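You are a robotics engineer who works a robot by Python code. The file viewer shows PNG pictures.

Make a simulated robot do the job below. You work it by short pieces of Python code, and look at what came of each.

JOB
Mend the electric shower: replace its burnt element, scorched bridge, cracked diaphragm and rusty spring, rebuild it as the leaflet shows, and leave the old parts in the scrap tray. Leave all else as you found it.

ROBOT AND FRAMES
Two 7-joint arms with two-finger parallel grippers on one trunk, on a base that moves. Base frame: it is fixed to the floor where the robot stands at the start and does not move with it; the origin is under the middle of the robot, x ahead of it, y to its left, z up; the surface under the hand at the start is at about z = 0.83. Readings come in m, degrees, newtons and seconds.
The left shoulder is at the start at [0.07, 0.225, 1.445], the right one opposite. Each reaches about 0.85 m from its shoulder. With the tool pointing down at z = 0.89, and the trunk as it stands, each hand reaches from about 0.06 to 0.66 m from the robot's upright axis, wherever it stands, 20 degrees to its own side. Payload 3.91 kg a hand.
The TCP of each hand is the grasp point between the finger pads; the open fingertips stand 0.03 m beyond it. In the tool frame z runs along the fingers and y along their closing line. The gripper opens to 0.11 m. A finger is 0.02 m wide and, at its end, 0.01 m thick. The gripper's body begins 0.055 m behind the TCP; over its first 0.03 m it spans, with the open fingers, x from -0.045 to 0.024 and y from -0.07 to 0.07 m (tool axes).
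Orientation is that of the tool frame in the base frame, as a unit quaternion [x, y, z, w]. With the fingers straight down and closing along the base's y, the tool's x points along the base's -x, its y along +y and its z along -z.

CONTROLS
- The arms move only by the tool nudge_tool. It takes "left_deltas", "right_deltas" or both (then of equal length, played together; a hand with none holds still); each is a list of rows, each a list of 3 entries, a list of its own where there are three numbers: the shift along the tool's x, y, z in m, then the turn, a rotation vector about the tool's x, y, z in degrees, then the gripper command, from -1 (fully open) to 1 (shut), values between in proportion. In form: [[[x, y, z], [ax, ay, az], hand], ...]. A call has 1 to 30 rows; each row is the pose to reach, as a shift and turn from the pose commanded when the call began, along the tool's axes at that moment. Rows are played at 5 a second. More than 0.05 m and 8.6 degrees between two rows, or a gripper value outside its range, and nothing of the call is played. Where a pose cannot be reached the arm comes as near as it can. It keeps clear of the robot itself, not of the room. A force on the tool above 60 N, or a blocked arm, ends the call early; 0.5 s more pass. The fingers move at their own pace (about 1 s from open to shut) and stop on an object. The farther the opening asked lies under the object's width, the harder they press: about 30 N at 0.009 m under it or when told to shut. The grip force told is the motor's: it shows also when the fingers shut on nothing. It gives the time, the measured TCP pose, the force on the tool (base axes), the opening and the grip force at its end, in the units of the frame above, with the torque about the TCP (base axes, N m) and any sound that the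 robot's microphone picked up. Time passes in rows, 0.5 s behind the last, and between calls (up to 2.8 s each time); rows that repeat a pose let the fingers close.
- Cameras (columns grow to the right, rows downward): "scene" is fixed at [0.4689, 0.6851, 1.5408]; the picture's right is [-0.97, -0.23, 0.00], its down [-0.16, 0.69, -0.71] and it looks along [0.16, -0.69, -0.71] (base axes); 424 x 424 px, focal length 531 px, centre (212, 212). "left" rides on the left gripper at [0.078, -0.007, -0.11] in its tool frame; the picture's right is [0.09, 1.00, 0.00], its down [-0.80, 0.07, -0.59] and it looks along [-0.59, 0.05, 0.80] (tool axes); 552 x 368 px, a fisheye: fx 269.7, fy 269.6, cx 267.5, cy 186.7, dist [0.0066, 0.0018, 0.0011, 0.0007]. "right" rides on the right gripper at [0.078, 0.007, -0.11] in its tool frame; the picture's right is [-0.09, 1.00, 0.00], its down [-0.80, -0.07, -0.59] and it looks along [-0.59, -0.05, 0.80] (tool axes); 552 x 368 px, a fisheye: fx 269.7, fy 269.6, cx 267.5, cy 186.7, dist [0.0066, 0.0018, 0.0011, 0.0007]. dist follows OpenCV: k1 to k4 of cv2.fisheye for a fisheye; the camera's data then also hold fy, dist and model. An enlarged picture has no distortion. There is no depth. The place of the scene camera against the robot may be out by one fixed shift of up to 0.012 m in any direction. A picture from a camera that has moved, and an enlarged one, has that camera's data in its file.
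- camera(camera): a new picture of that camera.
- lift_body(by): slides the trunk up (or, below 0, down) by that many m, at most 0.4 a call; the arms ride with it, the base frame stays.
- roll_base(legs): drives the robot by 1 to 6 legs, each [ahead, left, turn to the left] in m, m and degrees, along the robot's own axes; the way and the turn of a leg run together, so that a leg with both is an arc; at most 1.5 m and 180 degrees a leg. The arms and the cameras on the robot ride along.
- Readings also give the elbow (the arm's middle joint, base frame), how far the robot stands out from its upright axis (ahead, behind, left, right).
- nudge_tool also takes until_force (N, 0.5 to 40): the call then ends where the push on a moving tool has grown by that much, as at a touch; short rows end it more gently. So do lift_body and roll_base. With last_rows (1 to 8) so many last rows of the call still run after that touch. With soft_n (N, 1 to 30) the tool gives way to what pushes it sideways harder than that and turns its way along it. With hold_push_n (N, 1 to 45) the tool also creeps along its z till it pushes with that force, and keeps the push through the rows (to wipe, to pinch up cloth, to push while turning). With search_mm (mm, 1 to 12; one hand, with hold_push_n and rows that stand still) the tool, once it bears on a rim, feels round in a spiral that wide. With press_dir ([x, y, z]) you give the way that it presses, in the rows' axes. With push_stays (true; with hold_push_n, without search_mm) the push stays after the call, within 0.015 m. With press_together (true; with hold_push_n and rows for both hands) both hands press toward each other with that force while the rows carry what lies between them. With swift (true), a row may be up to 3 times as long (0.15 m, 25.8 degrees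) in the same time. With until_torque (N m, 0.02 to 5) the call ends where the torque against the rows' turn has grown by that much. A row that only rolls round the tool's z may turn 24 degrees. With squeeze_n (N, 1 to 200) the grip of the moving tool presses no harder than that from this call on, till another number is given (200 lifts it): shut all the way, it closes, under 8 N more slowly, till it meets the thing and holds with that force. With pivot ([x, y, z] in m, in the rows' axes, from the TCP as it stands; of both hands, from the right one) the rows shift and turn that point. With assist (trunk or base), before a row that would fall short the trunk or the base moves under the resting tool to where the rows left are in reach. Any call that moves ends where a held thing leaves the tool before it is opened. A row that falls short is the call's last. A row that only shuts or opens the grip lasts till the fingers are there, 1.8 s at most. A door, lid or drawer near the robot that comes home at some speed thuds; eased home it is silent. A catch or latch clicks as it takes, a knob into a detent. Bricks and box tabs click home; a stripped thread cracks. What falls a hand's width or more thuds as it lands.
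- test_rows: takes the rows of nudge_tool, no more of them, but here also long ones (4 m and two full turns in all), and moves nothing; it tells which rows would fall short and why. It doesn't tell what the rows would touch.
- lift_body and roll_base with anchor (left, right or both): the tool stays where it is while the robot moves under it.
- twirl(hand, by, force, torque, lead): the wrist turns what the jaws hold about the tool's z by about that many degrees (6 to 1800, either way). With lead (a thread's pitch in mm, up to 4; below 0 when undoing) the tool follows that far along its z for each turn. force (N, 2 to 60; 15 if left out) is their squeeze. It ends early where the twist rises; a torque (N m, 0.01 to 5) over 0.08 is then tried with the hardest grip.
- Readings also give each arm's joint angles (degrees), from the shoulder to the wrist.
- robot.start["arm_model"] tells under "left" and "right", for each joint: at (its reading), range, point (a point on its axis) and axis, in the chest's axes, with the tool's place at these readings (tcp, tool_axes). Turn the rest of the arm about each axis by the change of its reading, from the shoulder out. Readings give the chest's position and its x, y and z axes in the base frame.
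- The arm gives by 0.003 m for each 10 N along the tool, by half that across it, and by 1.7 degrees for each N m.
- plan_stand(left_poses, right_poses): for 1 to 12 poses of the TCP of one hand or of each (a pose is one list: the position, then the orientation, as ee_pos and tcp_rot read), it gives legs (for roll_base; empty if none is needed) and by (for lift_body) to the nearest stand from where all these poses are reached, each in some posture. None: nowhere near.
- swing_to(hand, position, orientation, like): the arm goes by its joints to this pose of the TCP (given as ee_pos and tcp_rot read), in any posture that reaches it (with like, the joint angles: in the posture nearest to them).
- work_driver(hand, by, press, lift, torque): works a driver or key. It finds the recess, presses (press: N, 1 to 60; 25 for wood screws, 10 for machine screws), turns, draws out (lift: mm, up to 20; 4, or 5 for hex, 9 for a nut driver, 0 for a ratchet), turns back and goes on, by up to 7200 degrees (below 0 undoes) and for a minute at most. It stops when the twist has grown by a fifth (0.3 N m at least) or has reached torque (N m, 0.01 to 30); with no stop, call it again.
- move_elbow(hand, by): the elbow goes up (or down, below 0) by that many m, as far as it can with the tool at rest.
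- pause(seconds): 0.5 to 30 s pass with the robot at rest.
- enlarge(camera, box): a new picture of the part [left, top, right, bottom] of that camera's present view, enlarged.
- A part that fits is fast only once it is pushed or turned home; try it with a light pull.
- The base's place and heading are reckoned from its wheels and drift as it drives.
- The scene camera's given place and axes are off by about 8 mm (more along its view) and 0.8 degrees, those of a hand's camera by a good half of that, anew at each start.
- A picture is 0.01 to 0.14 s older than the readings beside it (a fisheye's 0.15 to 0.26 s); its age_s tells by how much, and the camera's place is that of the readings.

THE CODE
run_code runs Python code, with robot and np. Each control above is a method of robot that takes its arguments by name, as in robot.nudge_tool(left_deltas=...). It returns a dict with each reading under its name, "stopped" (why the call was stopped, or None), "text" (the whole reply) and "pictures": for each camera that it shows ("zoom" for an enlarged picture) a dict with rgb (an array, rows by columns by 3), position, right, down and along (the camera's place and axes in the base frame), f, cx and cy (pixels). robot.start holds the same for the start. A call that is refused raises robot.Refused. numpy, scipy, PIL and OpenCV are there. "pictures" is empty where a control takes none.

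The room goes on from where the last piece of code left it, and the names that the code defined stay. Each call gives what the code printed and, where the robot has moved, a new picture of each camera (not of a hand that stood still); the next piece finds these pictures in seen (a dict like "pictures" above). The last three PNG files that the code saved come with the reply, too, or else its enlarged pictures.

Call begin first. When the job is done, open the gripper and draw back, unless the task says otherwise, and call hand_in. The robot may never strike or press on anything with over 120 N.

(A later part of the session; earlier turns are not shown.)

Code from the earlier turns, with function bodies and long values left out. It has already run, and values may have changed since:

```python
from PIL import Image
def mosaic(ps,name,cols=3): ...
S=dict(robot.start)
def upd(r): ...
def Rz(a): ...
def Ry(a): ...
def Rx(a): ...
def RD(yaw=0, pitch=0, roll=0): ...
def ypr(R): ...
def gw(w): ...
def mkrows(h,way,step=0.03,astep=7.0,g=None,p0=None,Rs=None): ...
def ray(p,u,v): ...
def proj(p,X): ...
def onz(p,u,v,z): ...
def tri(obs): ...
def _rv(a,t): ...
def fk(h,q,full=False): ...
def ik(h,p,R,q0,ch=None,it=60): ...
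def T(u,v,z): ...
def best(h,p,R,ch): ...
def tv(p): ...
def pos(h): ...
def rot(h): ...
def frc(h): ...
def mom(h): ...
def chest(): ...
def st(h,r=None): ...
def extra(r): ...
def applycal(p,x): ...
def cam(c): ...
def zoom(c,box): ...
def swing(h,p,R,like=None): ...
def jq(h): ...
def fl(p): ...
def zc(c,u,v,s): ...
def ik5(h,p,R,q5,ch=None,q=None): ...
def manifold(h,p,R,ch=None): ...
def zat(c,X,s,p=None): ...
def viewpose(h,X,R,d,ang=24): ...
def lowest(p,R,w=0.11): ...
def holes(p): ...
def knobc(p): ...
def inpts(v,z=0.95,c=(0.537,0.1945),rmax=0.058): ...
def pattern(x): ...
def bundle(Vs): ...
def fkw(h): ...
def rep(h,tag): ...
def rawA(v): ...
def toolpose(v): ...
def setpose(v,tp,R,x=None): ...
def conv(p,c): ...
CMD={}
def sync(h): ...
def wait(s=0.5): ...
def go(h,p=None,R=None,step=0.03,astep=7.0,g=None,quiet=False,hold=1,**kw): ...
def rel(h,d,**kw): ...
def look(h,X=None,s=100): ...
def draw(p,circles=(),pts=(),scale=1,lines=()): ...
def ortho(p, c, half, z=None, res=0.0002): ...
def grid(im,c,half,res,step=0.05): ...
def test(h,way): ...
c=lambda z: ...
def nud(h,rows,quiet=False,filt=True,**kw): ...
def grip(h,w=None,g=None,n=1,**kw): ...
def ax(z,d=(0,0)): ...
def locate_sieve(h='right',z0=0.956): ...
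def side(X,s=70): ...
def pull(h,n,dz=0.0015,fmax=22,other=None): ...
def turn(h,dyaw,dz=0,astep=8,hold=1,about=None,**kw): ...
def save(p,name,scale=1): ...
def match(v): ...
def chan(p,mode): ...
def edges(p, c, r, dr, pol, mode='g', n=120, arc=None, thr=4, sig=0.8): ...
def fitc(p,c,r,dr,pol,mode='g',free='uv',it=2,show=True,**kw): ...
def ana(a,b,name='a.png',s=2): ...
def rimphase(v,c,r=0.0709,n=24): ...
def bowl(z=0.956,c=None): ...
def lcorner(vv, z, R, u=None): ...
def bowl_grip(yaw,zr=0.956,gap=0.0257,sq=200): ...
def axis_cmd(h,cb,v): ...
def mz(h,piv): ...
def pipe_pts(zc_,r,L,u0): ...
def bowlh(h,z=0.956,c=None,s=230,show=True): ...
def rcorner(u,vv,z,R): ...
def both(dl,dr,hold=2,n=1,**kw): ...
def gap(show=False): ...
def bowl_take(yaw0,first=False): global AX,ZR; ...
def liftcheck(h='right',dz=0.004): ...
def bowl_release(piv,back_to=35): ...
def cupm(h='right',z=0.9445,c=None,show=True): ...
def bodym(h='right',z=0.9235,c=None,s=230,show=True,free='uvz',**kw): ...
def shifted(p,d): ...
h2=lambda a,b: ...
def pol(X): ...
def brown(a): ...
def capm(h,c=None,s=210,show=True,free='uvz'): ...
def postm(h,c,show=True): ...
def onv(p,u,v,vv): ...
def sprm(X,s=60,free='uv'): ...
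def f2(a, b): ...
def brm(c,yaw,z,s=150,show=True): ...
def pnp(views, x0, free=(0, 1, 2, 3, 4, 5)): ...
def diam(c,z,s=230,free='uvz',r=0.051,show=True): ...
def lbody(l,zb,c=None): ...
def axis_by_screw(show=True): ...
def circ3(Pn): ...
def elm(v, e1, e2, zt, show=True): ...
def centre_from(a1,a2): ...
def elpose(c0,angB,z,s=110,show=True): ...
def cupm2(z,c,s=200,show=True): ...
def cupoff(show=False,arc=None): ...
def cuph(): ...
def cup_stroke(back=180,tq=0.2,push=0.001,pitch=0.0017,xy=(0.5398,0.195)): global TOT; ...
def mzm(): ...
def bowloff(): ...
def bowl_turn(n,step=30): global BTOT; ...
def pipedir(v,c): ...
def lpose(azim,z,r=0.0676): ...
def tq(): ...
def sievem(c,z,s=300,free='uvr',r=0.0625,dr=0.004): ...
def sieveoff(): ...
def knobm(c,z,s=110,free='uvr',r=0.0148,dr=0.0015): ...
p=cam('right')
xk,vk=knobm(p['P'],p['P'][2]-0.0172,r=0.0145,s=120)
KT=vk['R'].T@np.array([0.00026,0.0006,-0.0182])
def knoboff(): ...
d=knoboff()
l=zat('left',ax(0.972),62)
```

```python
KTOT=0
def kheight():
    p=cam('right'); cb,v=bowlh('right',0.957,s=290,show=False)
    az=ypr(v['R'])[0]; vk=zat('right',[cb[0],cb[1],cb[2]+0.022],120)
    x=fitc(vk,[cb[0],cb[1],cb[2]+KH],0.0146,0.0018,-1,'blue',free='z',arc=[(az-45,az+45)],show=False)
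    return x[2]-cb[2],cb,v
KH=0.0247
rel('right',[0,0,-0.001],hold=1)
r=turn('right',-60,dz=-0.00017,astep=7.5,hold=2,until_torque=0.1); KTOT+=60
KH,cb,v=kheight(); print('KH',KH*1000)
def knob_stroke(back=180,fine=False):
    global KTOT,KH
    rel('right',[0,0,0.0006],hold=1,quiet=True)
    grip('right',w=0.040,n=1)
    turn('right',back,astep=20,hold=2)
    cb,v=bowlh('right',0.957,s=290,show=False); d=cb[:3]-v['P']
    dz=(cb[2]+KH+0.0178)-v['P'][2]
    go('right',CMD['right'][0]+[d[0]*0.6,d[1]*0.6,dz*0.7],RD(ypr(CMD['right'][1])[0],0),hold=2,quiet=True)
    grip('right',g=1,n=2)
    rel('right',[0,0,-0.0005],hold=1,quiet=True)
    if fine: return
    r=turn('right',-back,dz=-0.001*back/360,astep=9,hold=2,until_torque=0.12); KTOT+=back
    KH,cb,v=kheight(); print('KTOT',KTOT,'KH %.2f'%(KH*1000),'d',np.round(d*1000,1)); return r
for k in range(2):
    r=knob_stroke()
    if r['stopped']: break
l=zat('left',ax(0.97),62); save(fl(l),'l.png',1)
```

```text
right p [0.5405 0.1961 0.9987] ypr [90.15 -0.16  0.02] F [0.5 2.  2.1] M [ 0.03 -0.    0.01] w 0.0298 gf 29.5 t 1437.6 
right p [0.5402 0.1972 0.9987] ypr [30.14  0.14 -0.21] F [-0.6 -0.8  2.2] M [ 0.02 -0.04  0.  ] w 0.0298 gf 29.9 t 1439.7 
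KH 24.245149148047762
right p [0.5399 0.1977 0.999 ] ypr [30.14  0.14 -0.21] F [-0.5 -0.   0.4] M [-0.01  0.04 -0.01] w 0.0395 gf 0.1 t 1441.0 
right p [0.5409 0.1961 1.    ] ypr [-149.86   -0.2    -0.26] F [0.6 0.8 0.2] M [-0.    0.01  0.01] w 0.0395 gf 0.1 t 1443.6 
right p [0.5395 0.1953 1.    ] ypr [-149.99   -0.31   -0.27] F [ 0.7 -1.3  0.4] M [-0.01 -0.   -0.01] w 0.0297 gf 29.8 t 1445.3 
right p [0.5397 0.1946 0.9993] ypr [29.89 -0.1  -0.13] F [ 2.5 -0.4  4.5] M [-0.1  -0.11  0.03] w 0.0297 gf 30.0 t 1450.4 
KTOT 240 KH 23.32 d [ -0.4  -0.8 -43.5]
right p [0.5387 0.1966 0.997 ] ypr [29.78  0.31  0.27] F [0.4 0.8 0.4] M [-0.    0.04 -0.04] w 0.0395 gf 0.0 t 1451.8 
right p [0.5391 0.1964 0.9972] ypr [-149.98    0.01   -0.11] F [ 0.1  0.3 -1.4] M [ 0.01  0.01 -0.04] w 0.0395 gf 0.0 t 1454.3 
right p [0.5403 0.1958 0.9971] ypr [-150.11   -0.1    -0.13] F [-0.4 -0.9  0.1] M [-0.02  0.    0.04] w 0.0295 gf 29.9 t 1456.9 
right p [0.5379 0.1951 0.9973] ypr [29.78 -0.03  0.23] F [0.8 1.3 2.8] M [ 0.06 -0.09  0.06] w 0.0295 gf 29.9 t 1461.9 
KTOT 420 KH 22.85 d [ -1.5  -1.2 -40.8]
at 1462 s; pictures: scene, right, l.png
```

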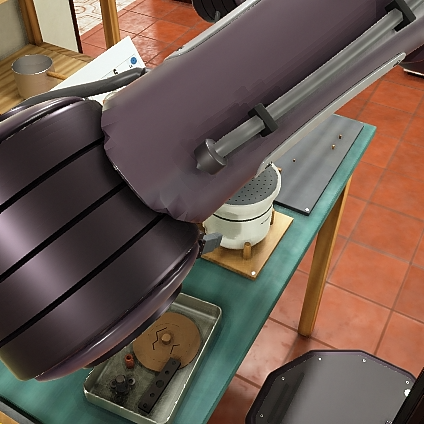

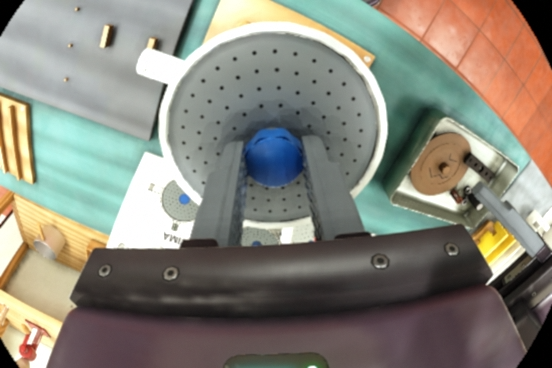

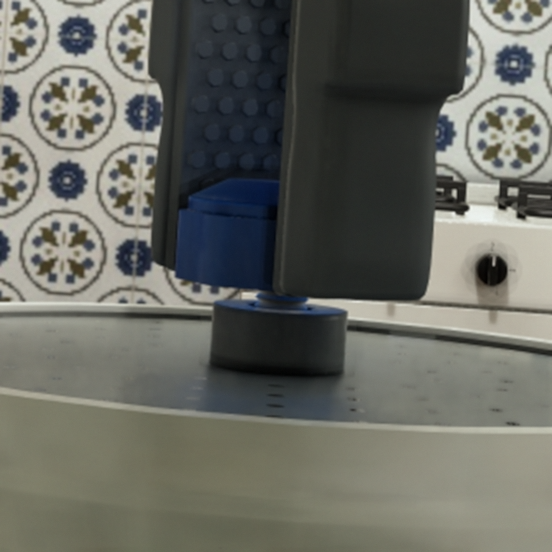

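```python
KXY=np.array([0.5396,0.1962])
def knob_stroke(back=180,fine=False):
    global KTOT,KH
    go('right',[KXY[0],KXY[1],CMD['right'][0][2]+0.0006],RD(ypr(CMD['right'][1])[0],0),hold=1,quiet=True)
    nud('right',[[[0,0,0],[0,0,0],gw(0.040)]])
    turn('right',back,astep=20,hold=1)
    nud('right',[[[0,0,0],[0,0,0],1]]*2)
    rel('right',[0,0,-0.0005],hold=1,quiet=True)
    if fine: return
    r=turn('right',-back,dz=-0.001*back/360,astep=9,hold=2,until_torque=0.1); KTOT+=back
    KH,cb,v=kheight(); print('KTOT',KTOT,'KH %.2f'%(KH*1000),'rel',np.round((cb[:3]-v['P'])*1000,1)); return r
for k in range(5):
    r=knob_stroke()
    if r['stopped'] or KH<0.0203: break
l=zat('left',ax(0.967),62); save(fl(l),'l.png',2)
```

```text
right p [0.5404 0.1955 0.9965] ypr [-149.75   -0.11   -0.01] F [-0.4 -0.6  0.1] M [-0.03 -0.02 -0.03] w 0.0397 gf 0.0 t 1466.1 
right p [0.5394 0.1969 0.9961] ypr [29.78  0.11  0.01] F [-0.7 -1.6  2.5] M [ 0.01 -0.09 -0.01] w 0.0296 gf 30.3 t 1472.0 
KTOT 600 KH 22.62 rel [  1.3   0.4 -40.2]
right p [0.5391 0.1977 0.9963] ypr [-149.75   -0.13    0.1 ] F [-1.3 -0.3 -0.8] M [-0.01  0.02  0.02] w 0.0395 gf 0.1 t 1475.8 
right p [0.54   0.1963 0.9964] ypr [30.01 -0.11 -0.01] F [ 0.5 -0.6  2.4] M [ 0.04 -0.11  0.03] w 0.0294 gf 29.7 t 1482.1 
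KTOT 780 KH 21.65 rel [  0.7   0.1 -40.1]
right p [0.5405 0.1978 0.9953] ypr [-149.86   -0.24    0.09] F [ 0.6  0.1 -0.1] M [ 0.04 -0.01 -0.05] w 0.0398 gf 0.1 t 1486.0 
right p [0.5405 0.1965 0.9959] ypr [29.78  0.13 -0.1 ] F [-1.2  0.3  2. ] M [-0.16 -0.13 -0.01] w 0.0296 gf 30.1 t 1491.7 
KTOT 960 KH 21.24 rel [  1.    0.5 -39.5]
right p [0.5391 0.1972 0.9946] ypr [-149.64   -0.21   -0.14] F [ 0.4  0.6 -0.3] M [-0.01 -0.    0.  ] w 0.0394 gf 0.0 t 1495.5 
right p [0.5378 0.1975 0.9946] ypr [30.25 -0.1  -0.13] F [0.2 0.2 2.5] M [ 0.07 -0.1  -0.04] w 0.0296 gf 29.9 t 1501.4 
KTOT 1140 KH 20.49 rel [  1.4   0.4 -39.5]
right p [0.5397 0.1968 0.9953] ypr [-149.75   -0.1    -0.13] F [ 0.8  0.  -0.1] M [-0.01  0.01  0.02] w 0.0396 gf 0.1 t 1505.1 
right p [0.5383 0.1954 0.9946] ypr [29.89  0.13 -0.1 ] F [-0.2 -0.5 -0.5] M [ 0.03 -0.05 -0.01] w 0.0299 gf 30.6 t 1511.5 
KTOT 1320 KH 20.01 rel [  1.6   0.5 -38.4]
at 1512 s; pictures: scene, l.png
```

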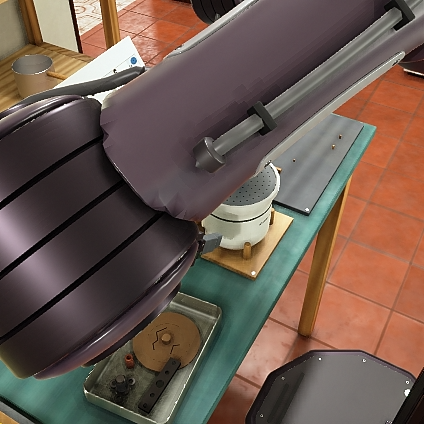

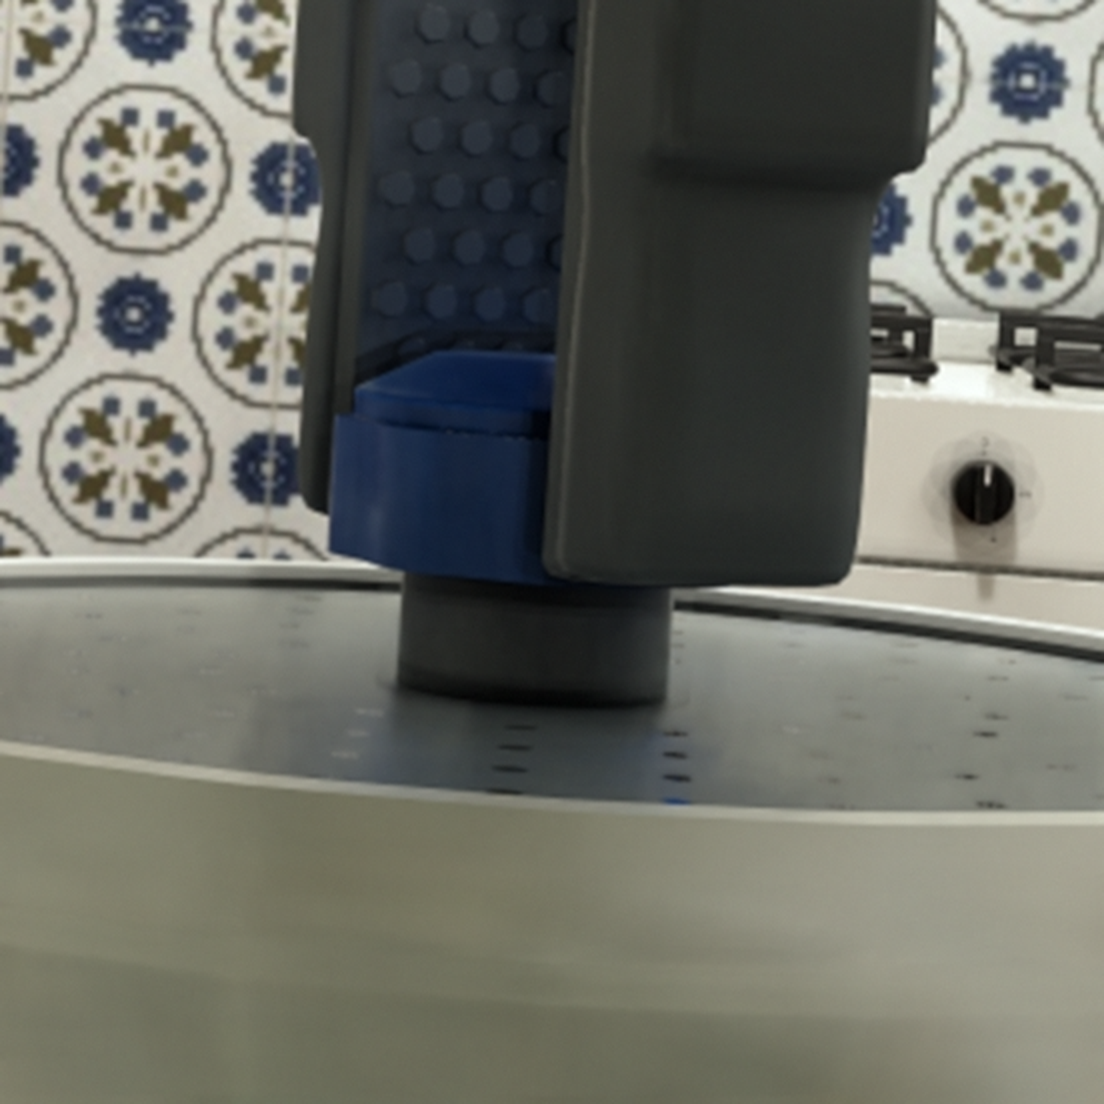

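```python
knob_stroke(back=180,fine=True)
def kstep(a):
    global KTOT
    rows=mkrows('right',[(CMD['right'][0]+[0,0,-0.001*a/360],Rz(-a)@CMD['right'][1])],0.05,5,None,*CMD['right'])
    r=nud('right',rows+[rows[-1]]*5); KTOT+=a; m=mom('right')[2]
    print('KTOT',KTOT,'yaw %.1f'%ypr(rot('right'))[0],'M',np.round(mom('right'),3),'F',np.round(frc('right'),1),'w',S['right_grip_width']); return m,r
for i in range(18):
    m,r=kstep(10)
    if r['stopped'] or m>0.085: break
KH,cb,v=kheight(); print(KH*1000)
```

```text
right p [0.5378 0.1971 0.996 ] ypr [-149.99   -0.36    0.07] F [-0.1 -0.7 -0.1] M [ 0.02  0.01 -0.01] w 0.0397 gf 0.1 t 1515.2 
KTOT 1330 yaw -160.1 M [0.052 0.036 0.01 ] F [-1.3 -0.3  1.9] w 0.0296
KTOT 1340 yaw -170.1 M [ 0.091  0.047 -0.01 ] F [-1.1  0.7  1.2] w 0.0296
KTOT 1350 yaw -180.0 M [ 0.15  -0.051 -0.03 ] F [-0.3  2.2  2.1] w 0.0296
KTOT 1360 yaw 169.9 M [ 0.249  0.04  -0.01 ] F [1.3 1.5 1.2] w 0.0296
KTOT 1370 yaw 159.9 M [ 0.08 -0.06 -0.03] F [-0.4  1.3  0.1] w 0.0296
KTOT 1380 yaw 150.4 M [ 0.012 -0.08  -0.03 ] F [-0.1 -0.4  0.4] w 0.0296
KTOT 1390 yaw 140.1 M [ 0.199 -0.005 -0.01 ] F [ 0.7  1.1 -0.3] w 0.0296
KTOT 1400 yaw 130.1 M [ 0.05 -0.1   0.01] F [ 1.  -0.5 -0.4] w 0.0296
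KTOT 1410 yaw 120.4 M [0.106 0.03  0.   ] F [-0.9  1.2 -0.1] w 0.0296
KTOT 1420 yaw 110.1 M [ 0.095 -0.077  0.02 ] F [ 0.2  1.7 -0.6] w 0.0296
KTOT 1430 yaw 100.2 M [ 0.15  -0.123  0.04 ] F [-0.   1.5 -0.2] w 0.0296
KTOT 1440 yaw 89.9 M [ 0.098 -0.086  0.11 ] F [-0.3  1.3 -1. ] w 0.0296
18.782689389216234
at 1535 s; pictures: scene, right, 2222_zoom.png, 2224_zoom.png
```

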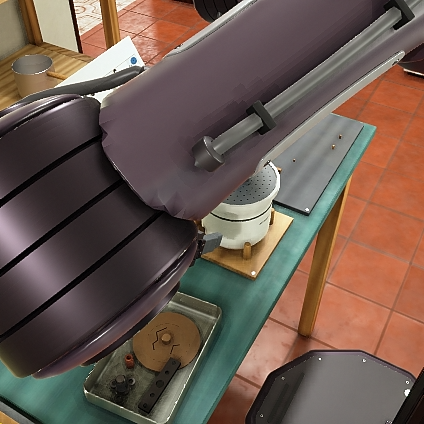

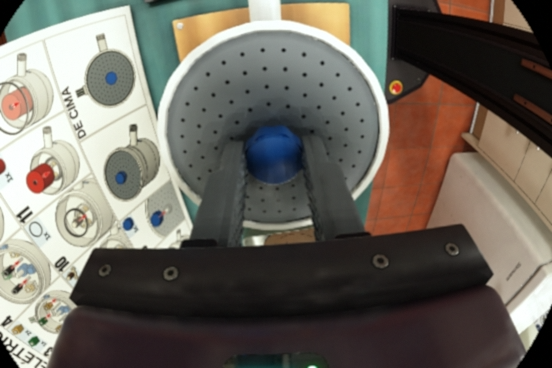

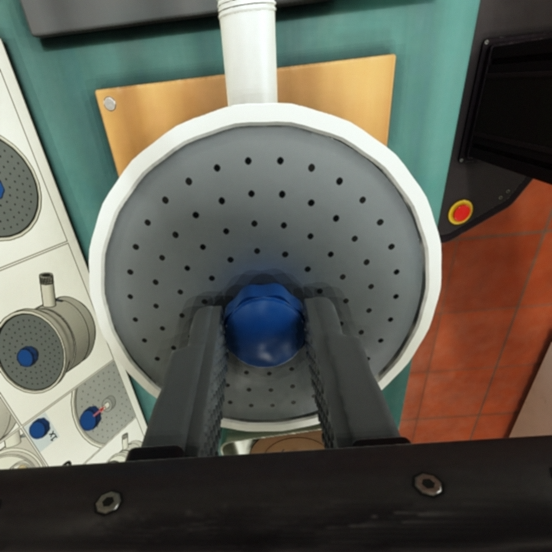

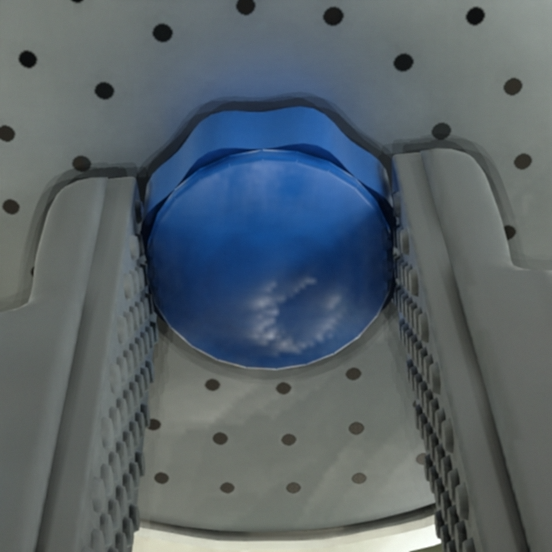

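```python
print([round(mzm(),3) for i in range(3)])
for i in range(3):
    m,r=kstep(2.5); ms=[round(mzm(),3) for k in range(2)]; print(ms)
    if r['stopped'] or np.mean([m]+ms)>0.115: break
l=zat('left',ax(0.967),62); save(fl(l),'l.png',2)
```

```text
[np.float64(0.04), np.float64(0.06), np.float64(0.03)]
KTOT 1442.5 yaw 87.7 M [ 0.157 -0.184  0.08 ] F [ 0.3 -0.1 -0.5] w 0.0296
[np.float64(0.06), np.float64(0.05)]
KTOT 1445.0 yaw 85.2 M [ 0.007 -0.06   0.06 ] F [-0.4  1.2  2.3] w 0.0296
[np.float64(0.12), np.float64(0.09)]
KTOT 1447.5 yaw 82.9 M [ 0.052 -0.037  0.11 ] F [-0.6  1.5  1.7] w 0.0296
[np.float64(0.09), np.float64(0.04)]
at 1544 s; pictures: scene, right, l.png
```

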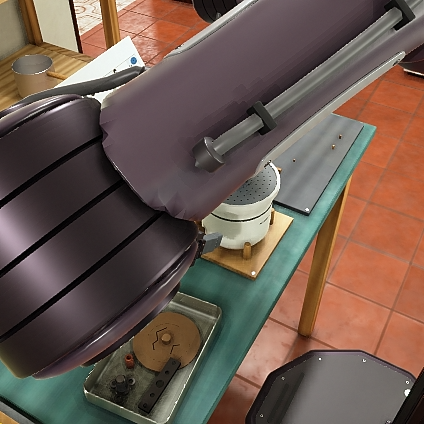

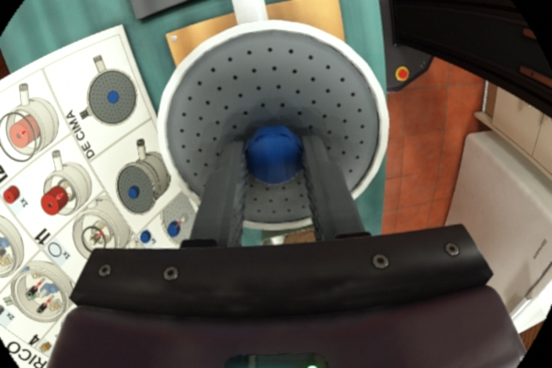

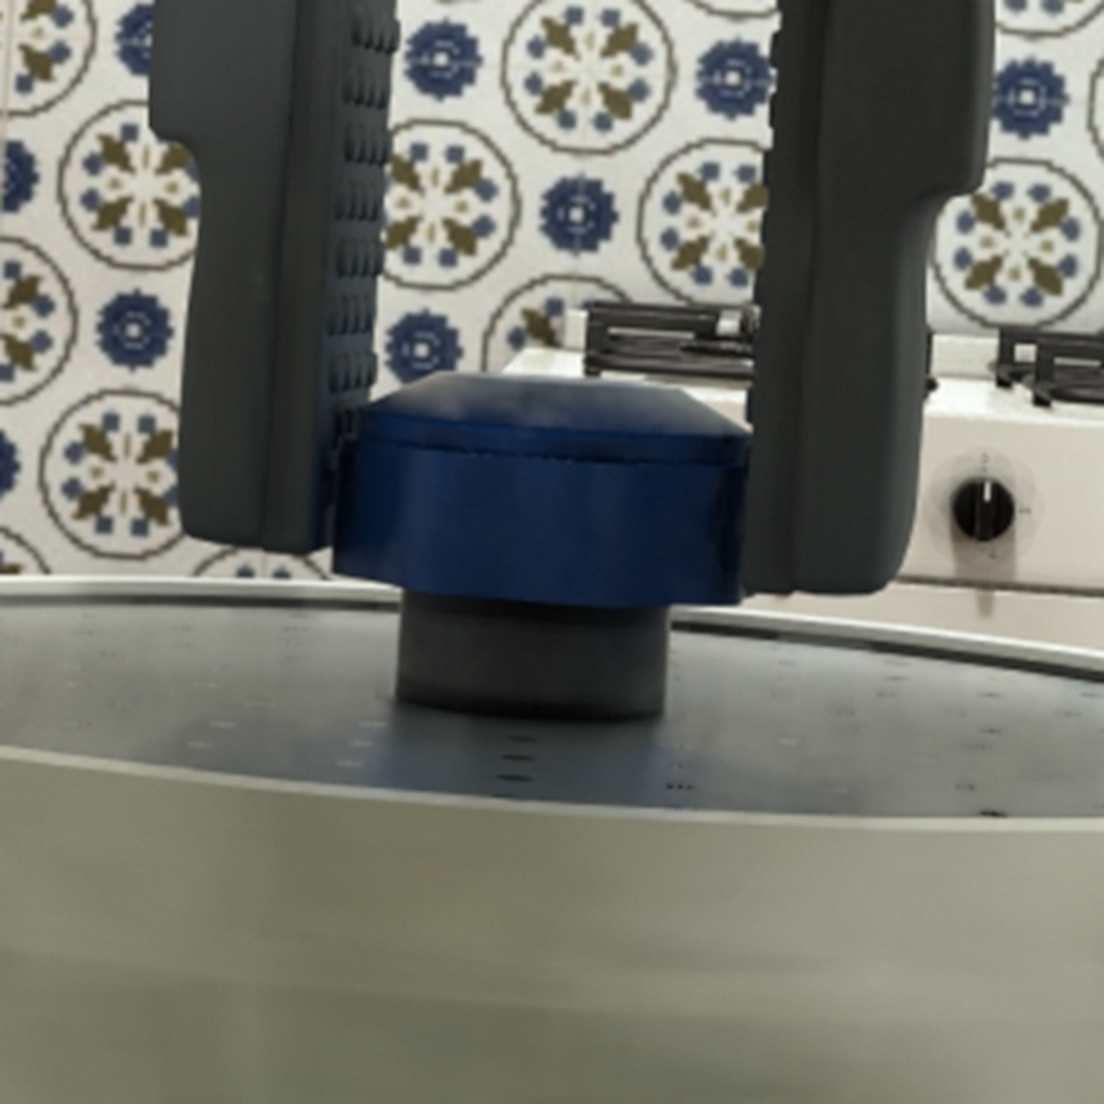

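```python
for i in range(4):
    m,r=kstep(3); ms=[round(mzm(),3) for k in range(3)]; mm=np.mean([m]+ms); print(ms,'mean %.3f'%mm)
    if r['stopped'] or mm>0.108: break
```

```text
KTOT 1450.5 yaw 79.8 M [-0.047 -0.128  0.05 ] F [1.2 1.8 1.9] w 0.0296
[np.float64(0.09), np.float64(0.08), np.float64(0.05)] mean 0.068
KTOT 1453.5 yaw 76.9 M [ 0.091 -0.172  0.09 ] F [0.5 2.2 0.6] w 0.0295
[np.float64(0.11), np.float64(0.07), np.float64(0.1)] mean 0.092
KTOT 1456.5 yaw 73.7 M [ 0.014 -0.121  0.1  ] F [0.7 2.4 1.1] w 0.0295
[np.float64(0.06), np.float64(0.08), np.float64(0.06)] mean 0.075
KTOT 1459.5 yaw 70.9 M [ 0.106 -0.042  0.19 ] F [1.  2.  2.5] w 0.0295
[np.float64(0.16), np.float64(0.11), np.float64(0.1)] mean 0.140
at 1555 s; pictures: scene, right
```

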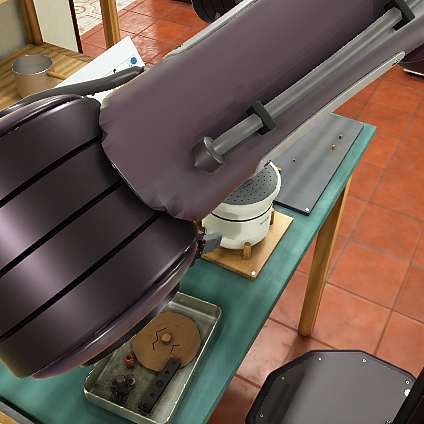

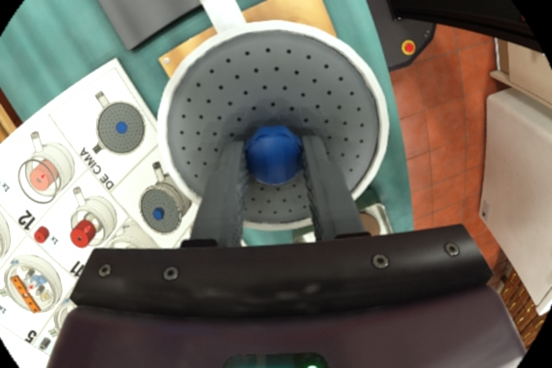

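```python
turn('right',0.5,astep=1,hold=1)
l0=zat('left',ax(0.90),190)
n=0
for i in range(6):
    r=rel('right',[0,0,0.001],hold=2,quiet=True); n+=1; print(i,pos('right'),np.round(frc('right'),1))
    if r['stopped'] or frc('right')[2]<-9: break
l1=zat('left',ax(0.90),190); print('gap',gap()[0])
rel('right',[0,0,-0.001*n],step=0.0015,hold=3)
if frc('right')[2]<-1.5: rel('right',[0,0,-0.001],hold=2)
grip('right',w=0.05,n=2)
rel('right',[0,0,0.04],step=0.01,hold=2)
go('right',ax(1.04),RD(90,0),g=-1,hold=3)
cb,v=bowlh('right',0.957); print(rimphase(v,cb[:3]),pipedir(v,cb),'gap',gap()[0])
l2=zat('left',ax(0.90),190)
mosaic([fl(l0),fl(l1),fl(l2),v],'m.png',2); save(np.array(Image.open('m.png')),'m.png',1.4)
```

```text
right p [0.5393 0.1979 0.9945] ypr [71.13  0.05 -0.1 ] F [-0.   1.5  2.4] M [-0.07  0.01 -0.01] w 0.0295 gf 30.2 t 1555.5 
0 [0.5393 0.1973 0.9955] [-0.5  0.7  0.4]
1 [0.5396 0.1975 0.996 ] [ 0.3  0.2 -4.9]
2 [0.5397 0.1973 0.9948] [ 1.   0.5 -4.1]
3 [0.5395 0.197  0.9979] [ 0.8 -0.5 -5.5]
4 [0.5398 0.1965 0.9986] [ 0.2 -0.  -6.8]
5 [0.5397 0.1963 1.0002] [-0.7  0.4 -5.2]
gap 4.22
right p [0.5405 0.1971 0.9947] ypr [71.13  0.1   0.05] F [ 1.2 -0.1 -2.1] M [-0.07 -0.08 -0.01] w 0.0295 gf 30.0 t 1561.2 
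right p [0.5408 0.1971 0.9947] ypr [71.13  0.2   0.11] F [-0.8  0.9  1.9] M [-0.09 -0.05  0.03] w 0.0295 gf 30.3 t 1561.9 
right p [0.5383 0.1982 0.9943] ypr [71.03  0.26  0.  ] F [ 0.4 -0.4 -0.1] M [ 0.01 -0.01 -0.03] w 0.0498 gf 0.0 t 1563.1 
right p [0.5393 0.1988 1.0342] ypr [71.03  0.26  0.  ] F [ 0.3  0.4 -0.4] M [-0.05 -0.01 -0.02] w 0.0498 gf 0.0 t 1564.4 
right p [0.538  0.1993 1.0403] ypr [89.9  -0.14  0.18] F [0.5 0.9 0.2] M [0.02 0.01 0.  ] w 0.1098 gf 0.2 t 1565.7 
  circle [0.539  0.1977 0.956  0.0709] rel [  0.81  -1.25 -84.63] n 120 / 120 rms 0.13
(24, np.float64(3.95), np.float64(0.084)) [-90.5  -90.62] gap 4.1
at 1566 s; pictures: scene, right, m.png
```

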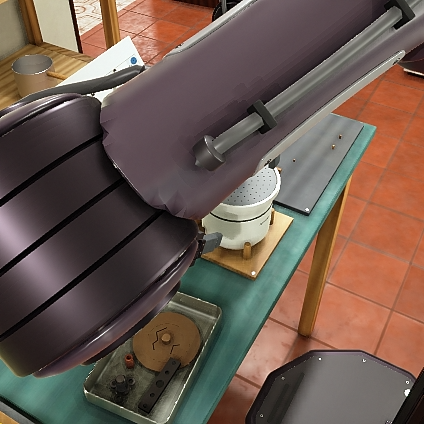

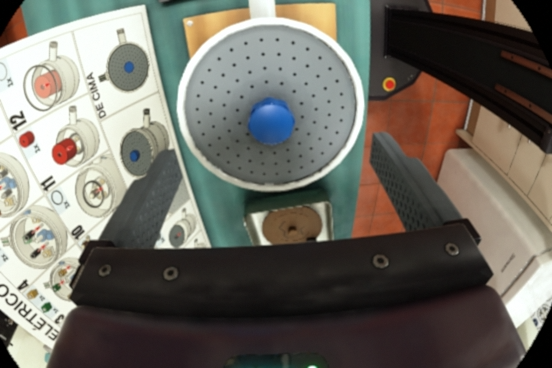

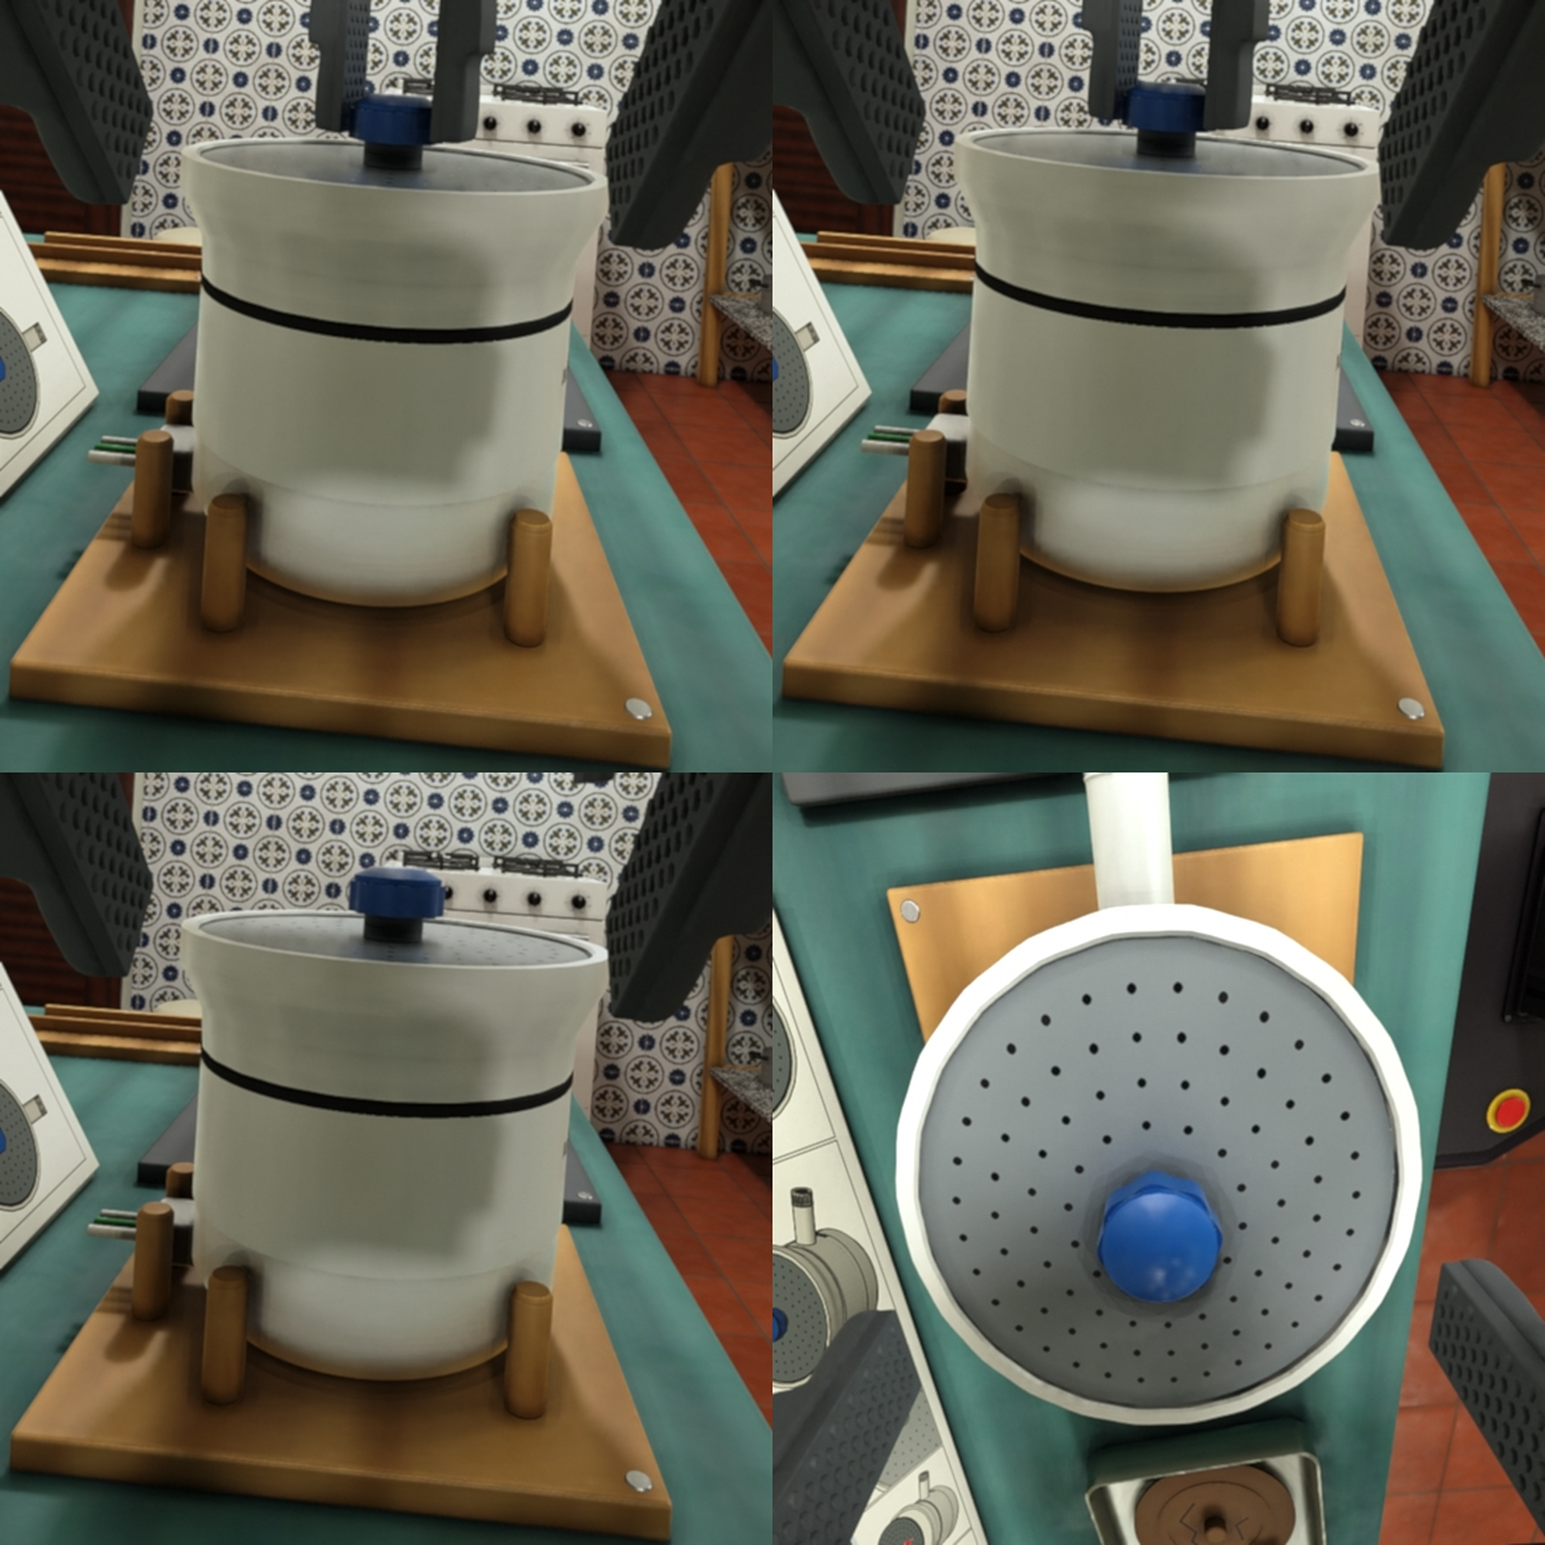

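```python
go('left',[0.53,0.42,1.04],RD(-90,-15),g=-1)
go('left',[0.52,0.48,1.0],RD(-90,0),hold=3)
t=zat('left',[0.522,0.483,0.835],260)
go('right',[0.53,0.02,1.04],RD(90,0))
go('right',[0.50,0.01,0.96],RD(75,-35),hold=3)
k=zat('right',ax(0.89,(0,-0.05)),170)
go('right',[0.52,-0.05,1.08],RD(90,0),hold=3)
m_=cam('right')
save(fl(t),'t.png',2); save(fl(k),'k.png',2); save(m_,'m.png',2)
```

```text
left p [0.5293 0.4191 1.041 ] ypr [-90.02 -14.89   0.29] F [-0.5 -0.5 -0.2] M [-0.02  0.   -0.01] w 0.1099 gf 0.1 t 1568.2 
left p [0.5218 0.4804 1.0021] ypr [-90.01  -0.16   0.02] F [-0.1  0.3  0.2] M [-0.03  0.   -0.03] w 0.1099 gf 0.1 t 1569.4 
right p [0.5296 0.0205 1.04  ] ypr [89.74 -0.21  0.28] F [0.4 0.  0.1] M [0.02 0.03 0.  ] w 0.1098 gf 0.1 t 1571.6 
right p [0.4991 0.009  0.96  ] ypr [ 75.21 -34.95  -0.19] F [0.3 0.3 0.1] M [ 0.01  0.03 -0.01] w 0.1098 gf 0.0 t 1573.8 
right p [ 0.5194 -0.0505  1.0801] ypr [90.06 -0.46  0.23] F [ 0.   0.6 -0.4] M [0.01 0.01 0.02] w 0.1098 gf 0.0 t 1575.7
at 1576 s; pictures: scene, right, left, t.png, k.png, m.png
```

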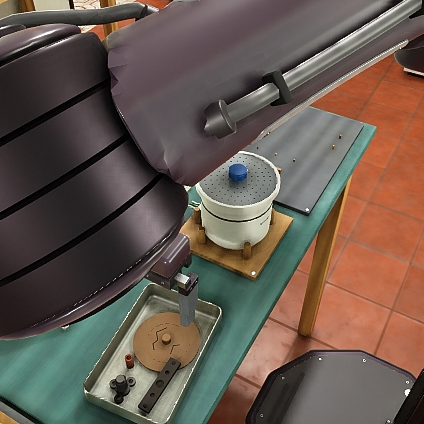

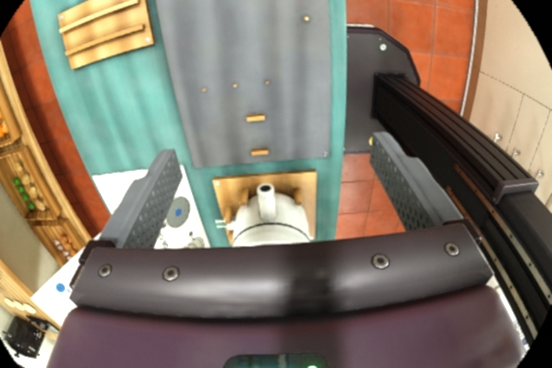

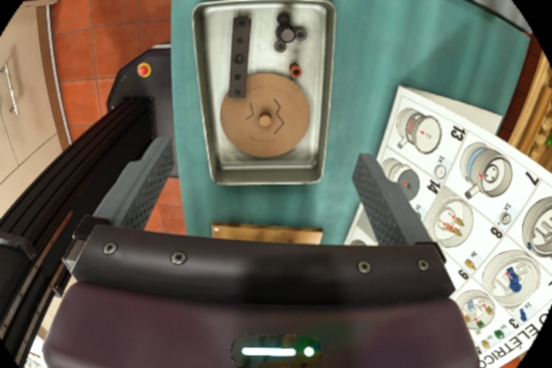

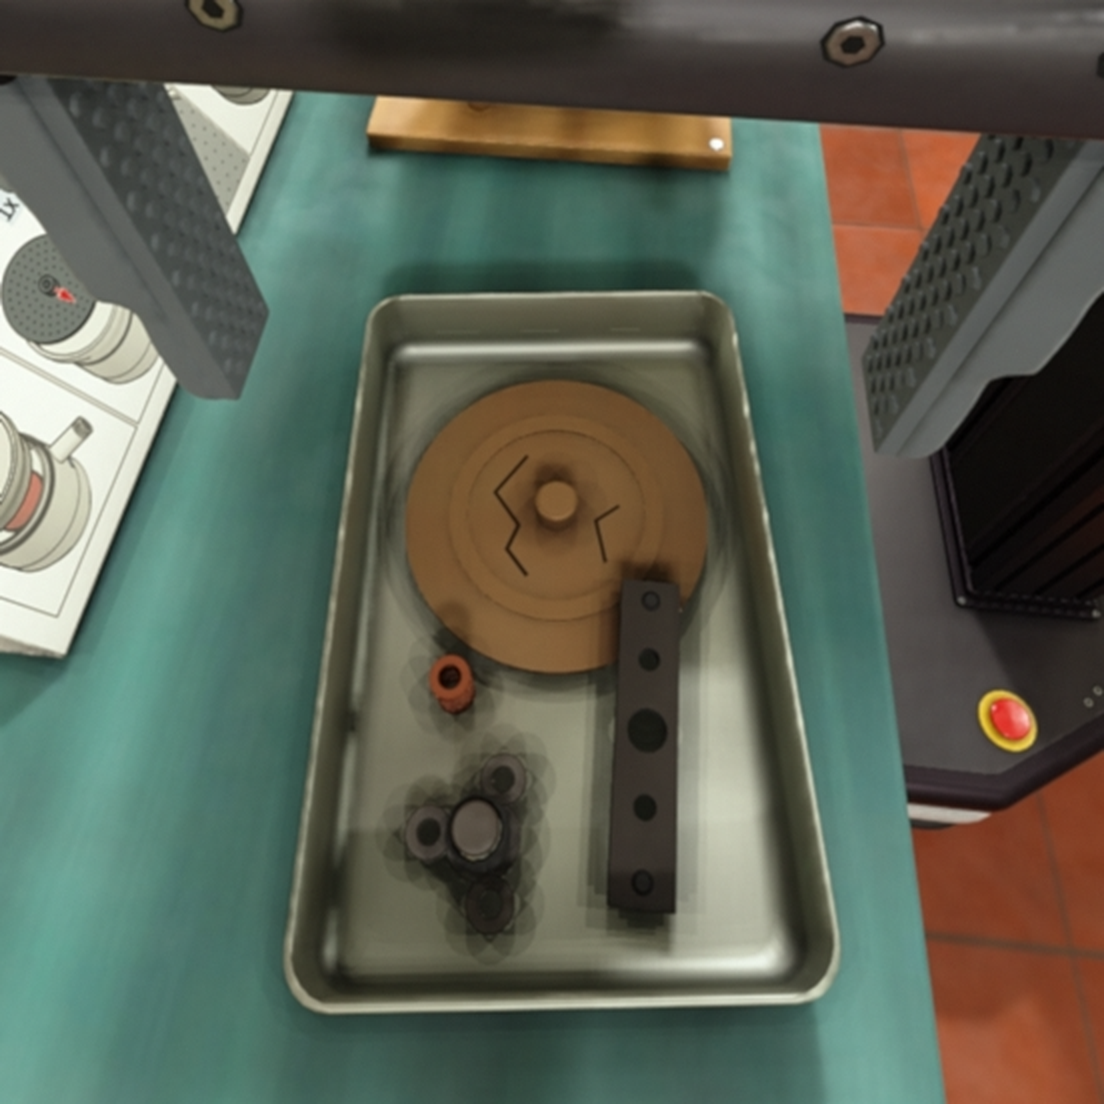

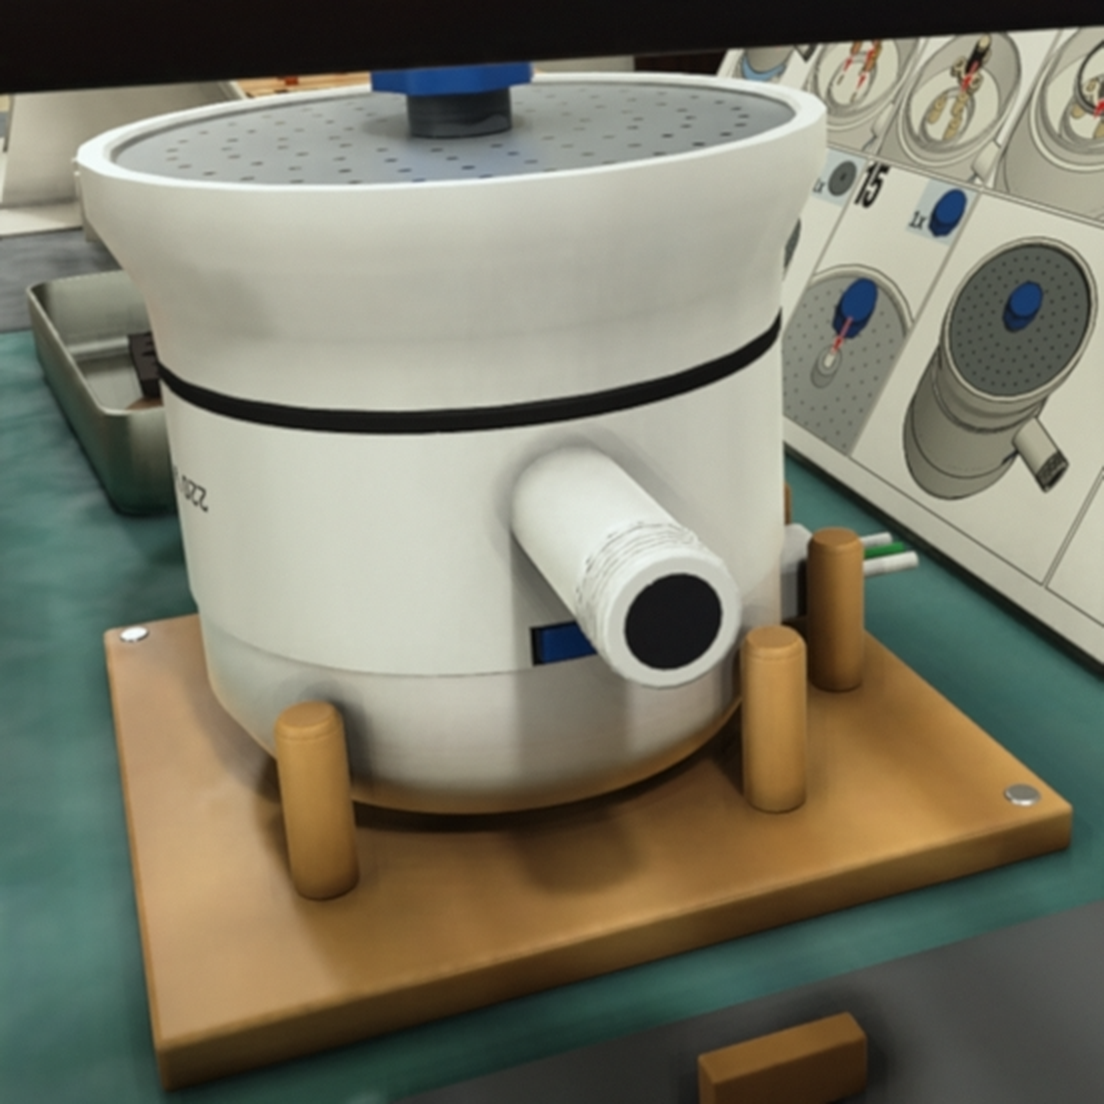

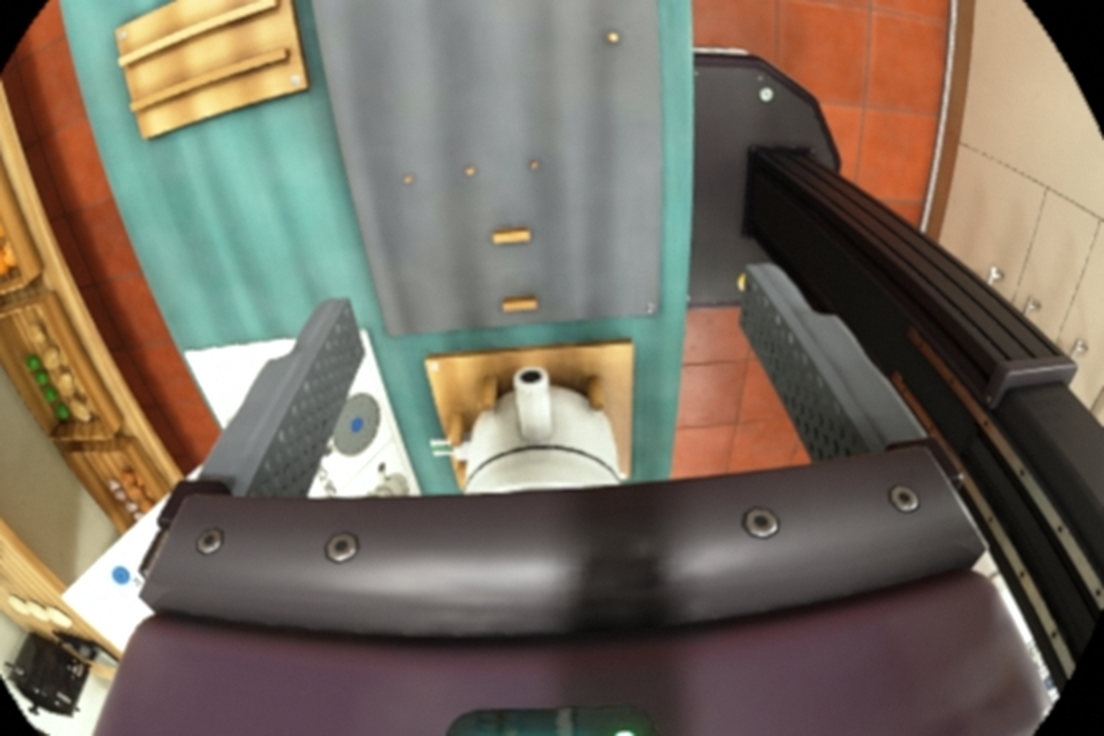

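```python
wl=([0.46,0.50,1.12],RD(-90,0)); wr=([0.47,-0.12,1.12],RD(90,0))
test('left',[wl]); test('right',[wr])
go('left',*wl,hold=2); go('right',*wr,hold=2)
wait(2)
sc=cam('scene')
mosaic([robot.start['pictures']['scene']['rgb'],sc['rgb']],'m.png',2); save(np.array(Image.open('m.png')),'m.png',2)
```

```text
every row is in reach
every row is in reach
left p [0.4588 0.4993 1.1224] ypr [-90.01  -0.16   0.02] F [-0.6 -0.2 -0.4] M [-0.02  0.02  0.01] w 0.1099 gf 0.1 t 1577.6 
right p [ 0.472  -0.1196  1.1195] ypr [90.06  0.25  0.05] F [ 0.2 -0.2 -0.2] M [ 0.04  0.01 -0.01] w 0.1098 gf 0.1 t 1579.0
at 1581 s; pictures: scene, right, left, m.png
```

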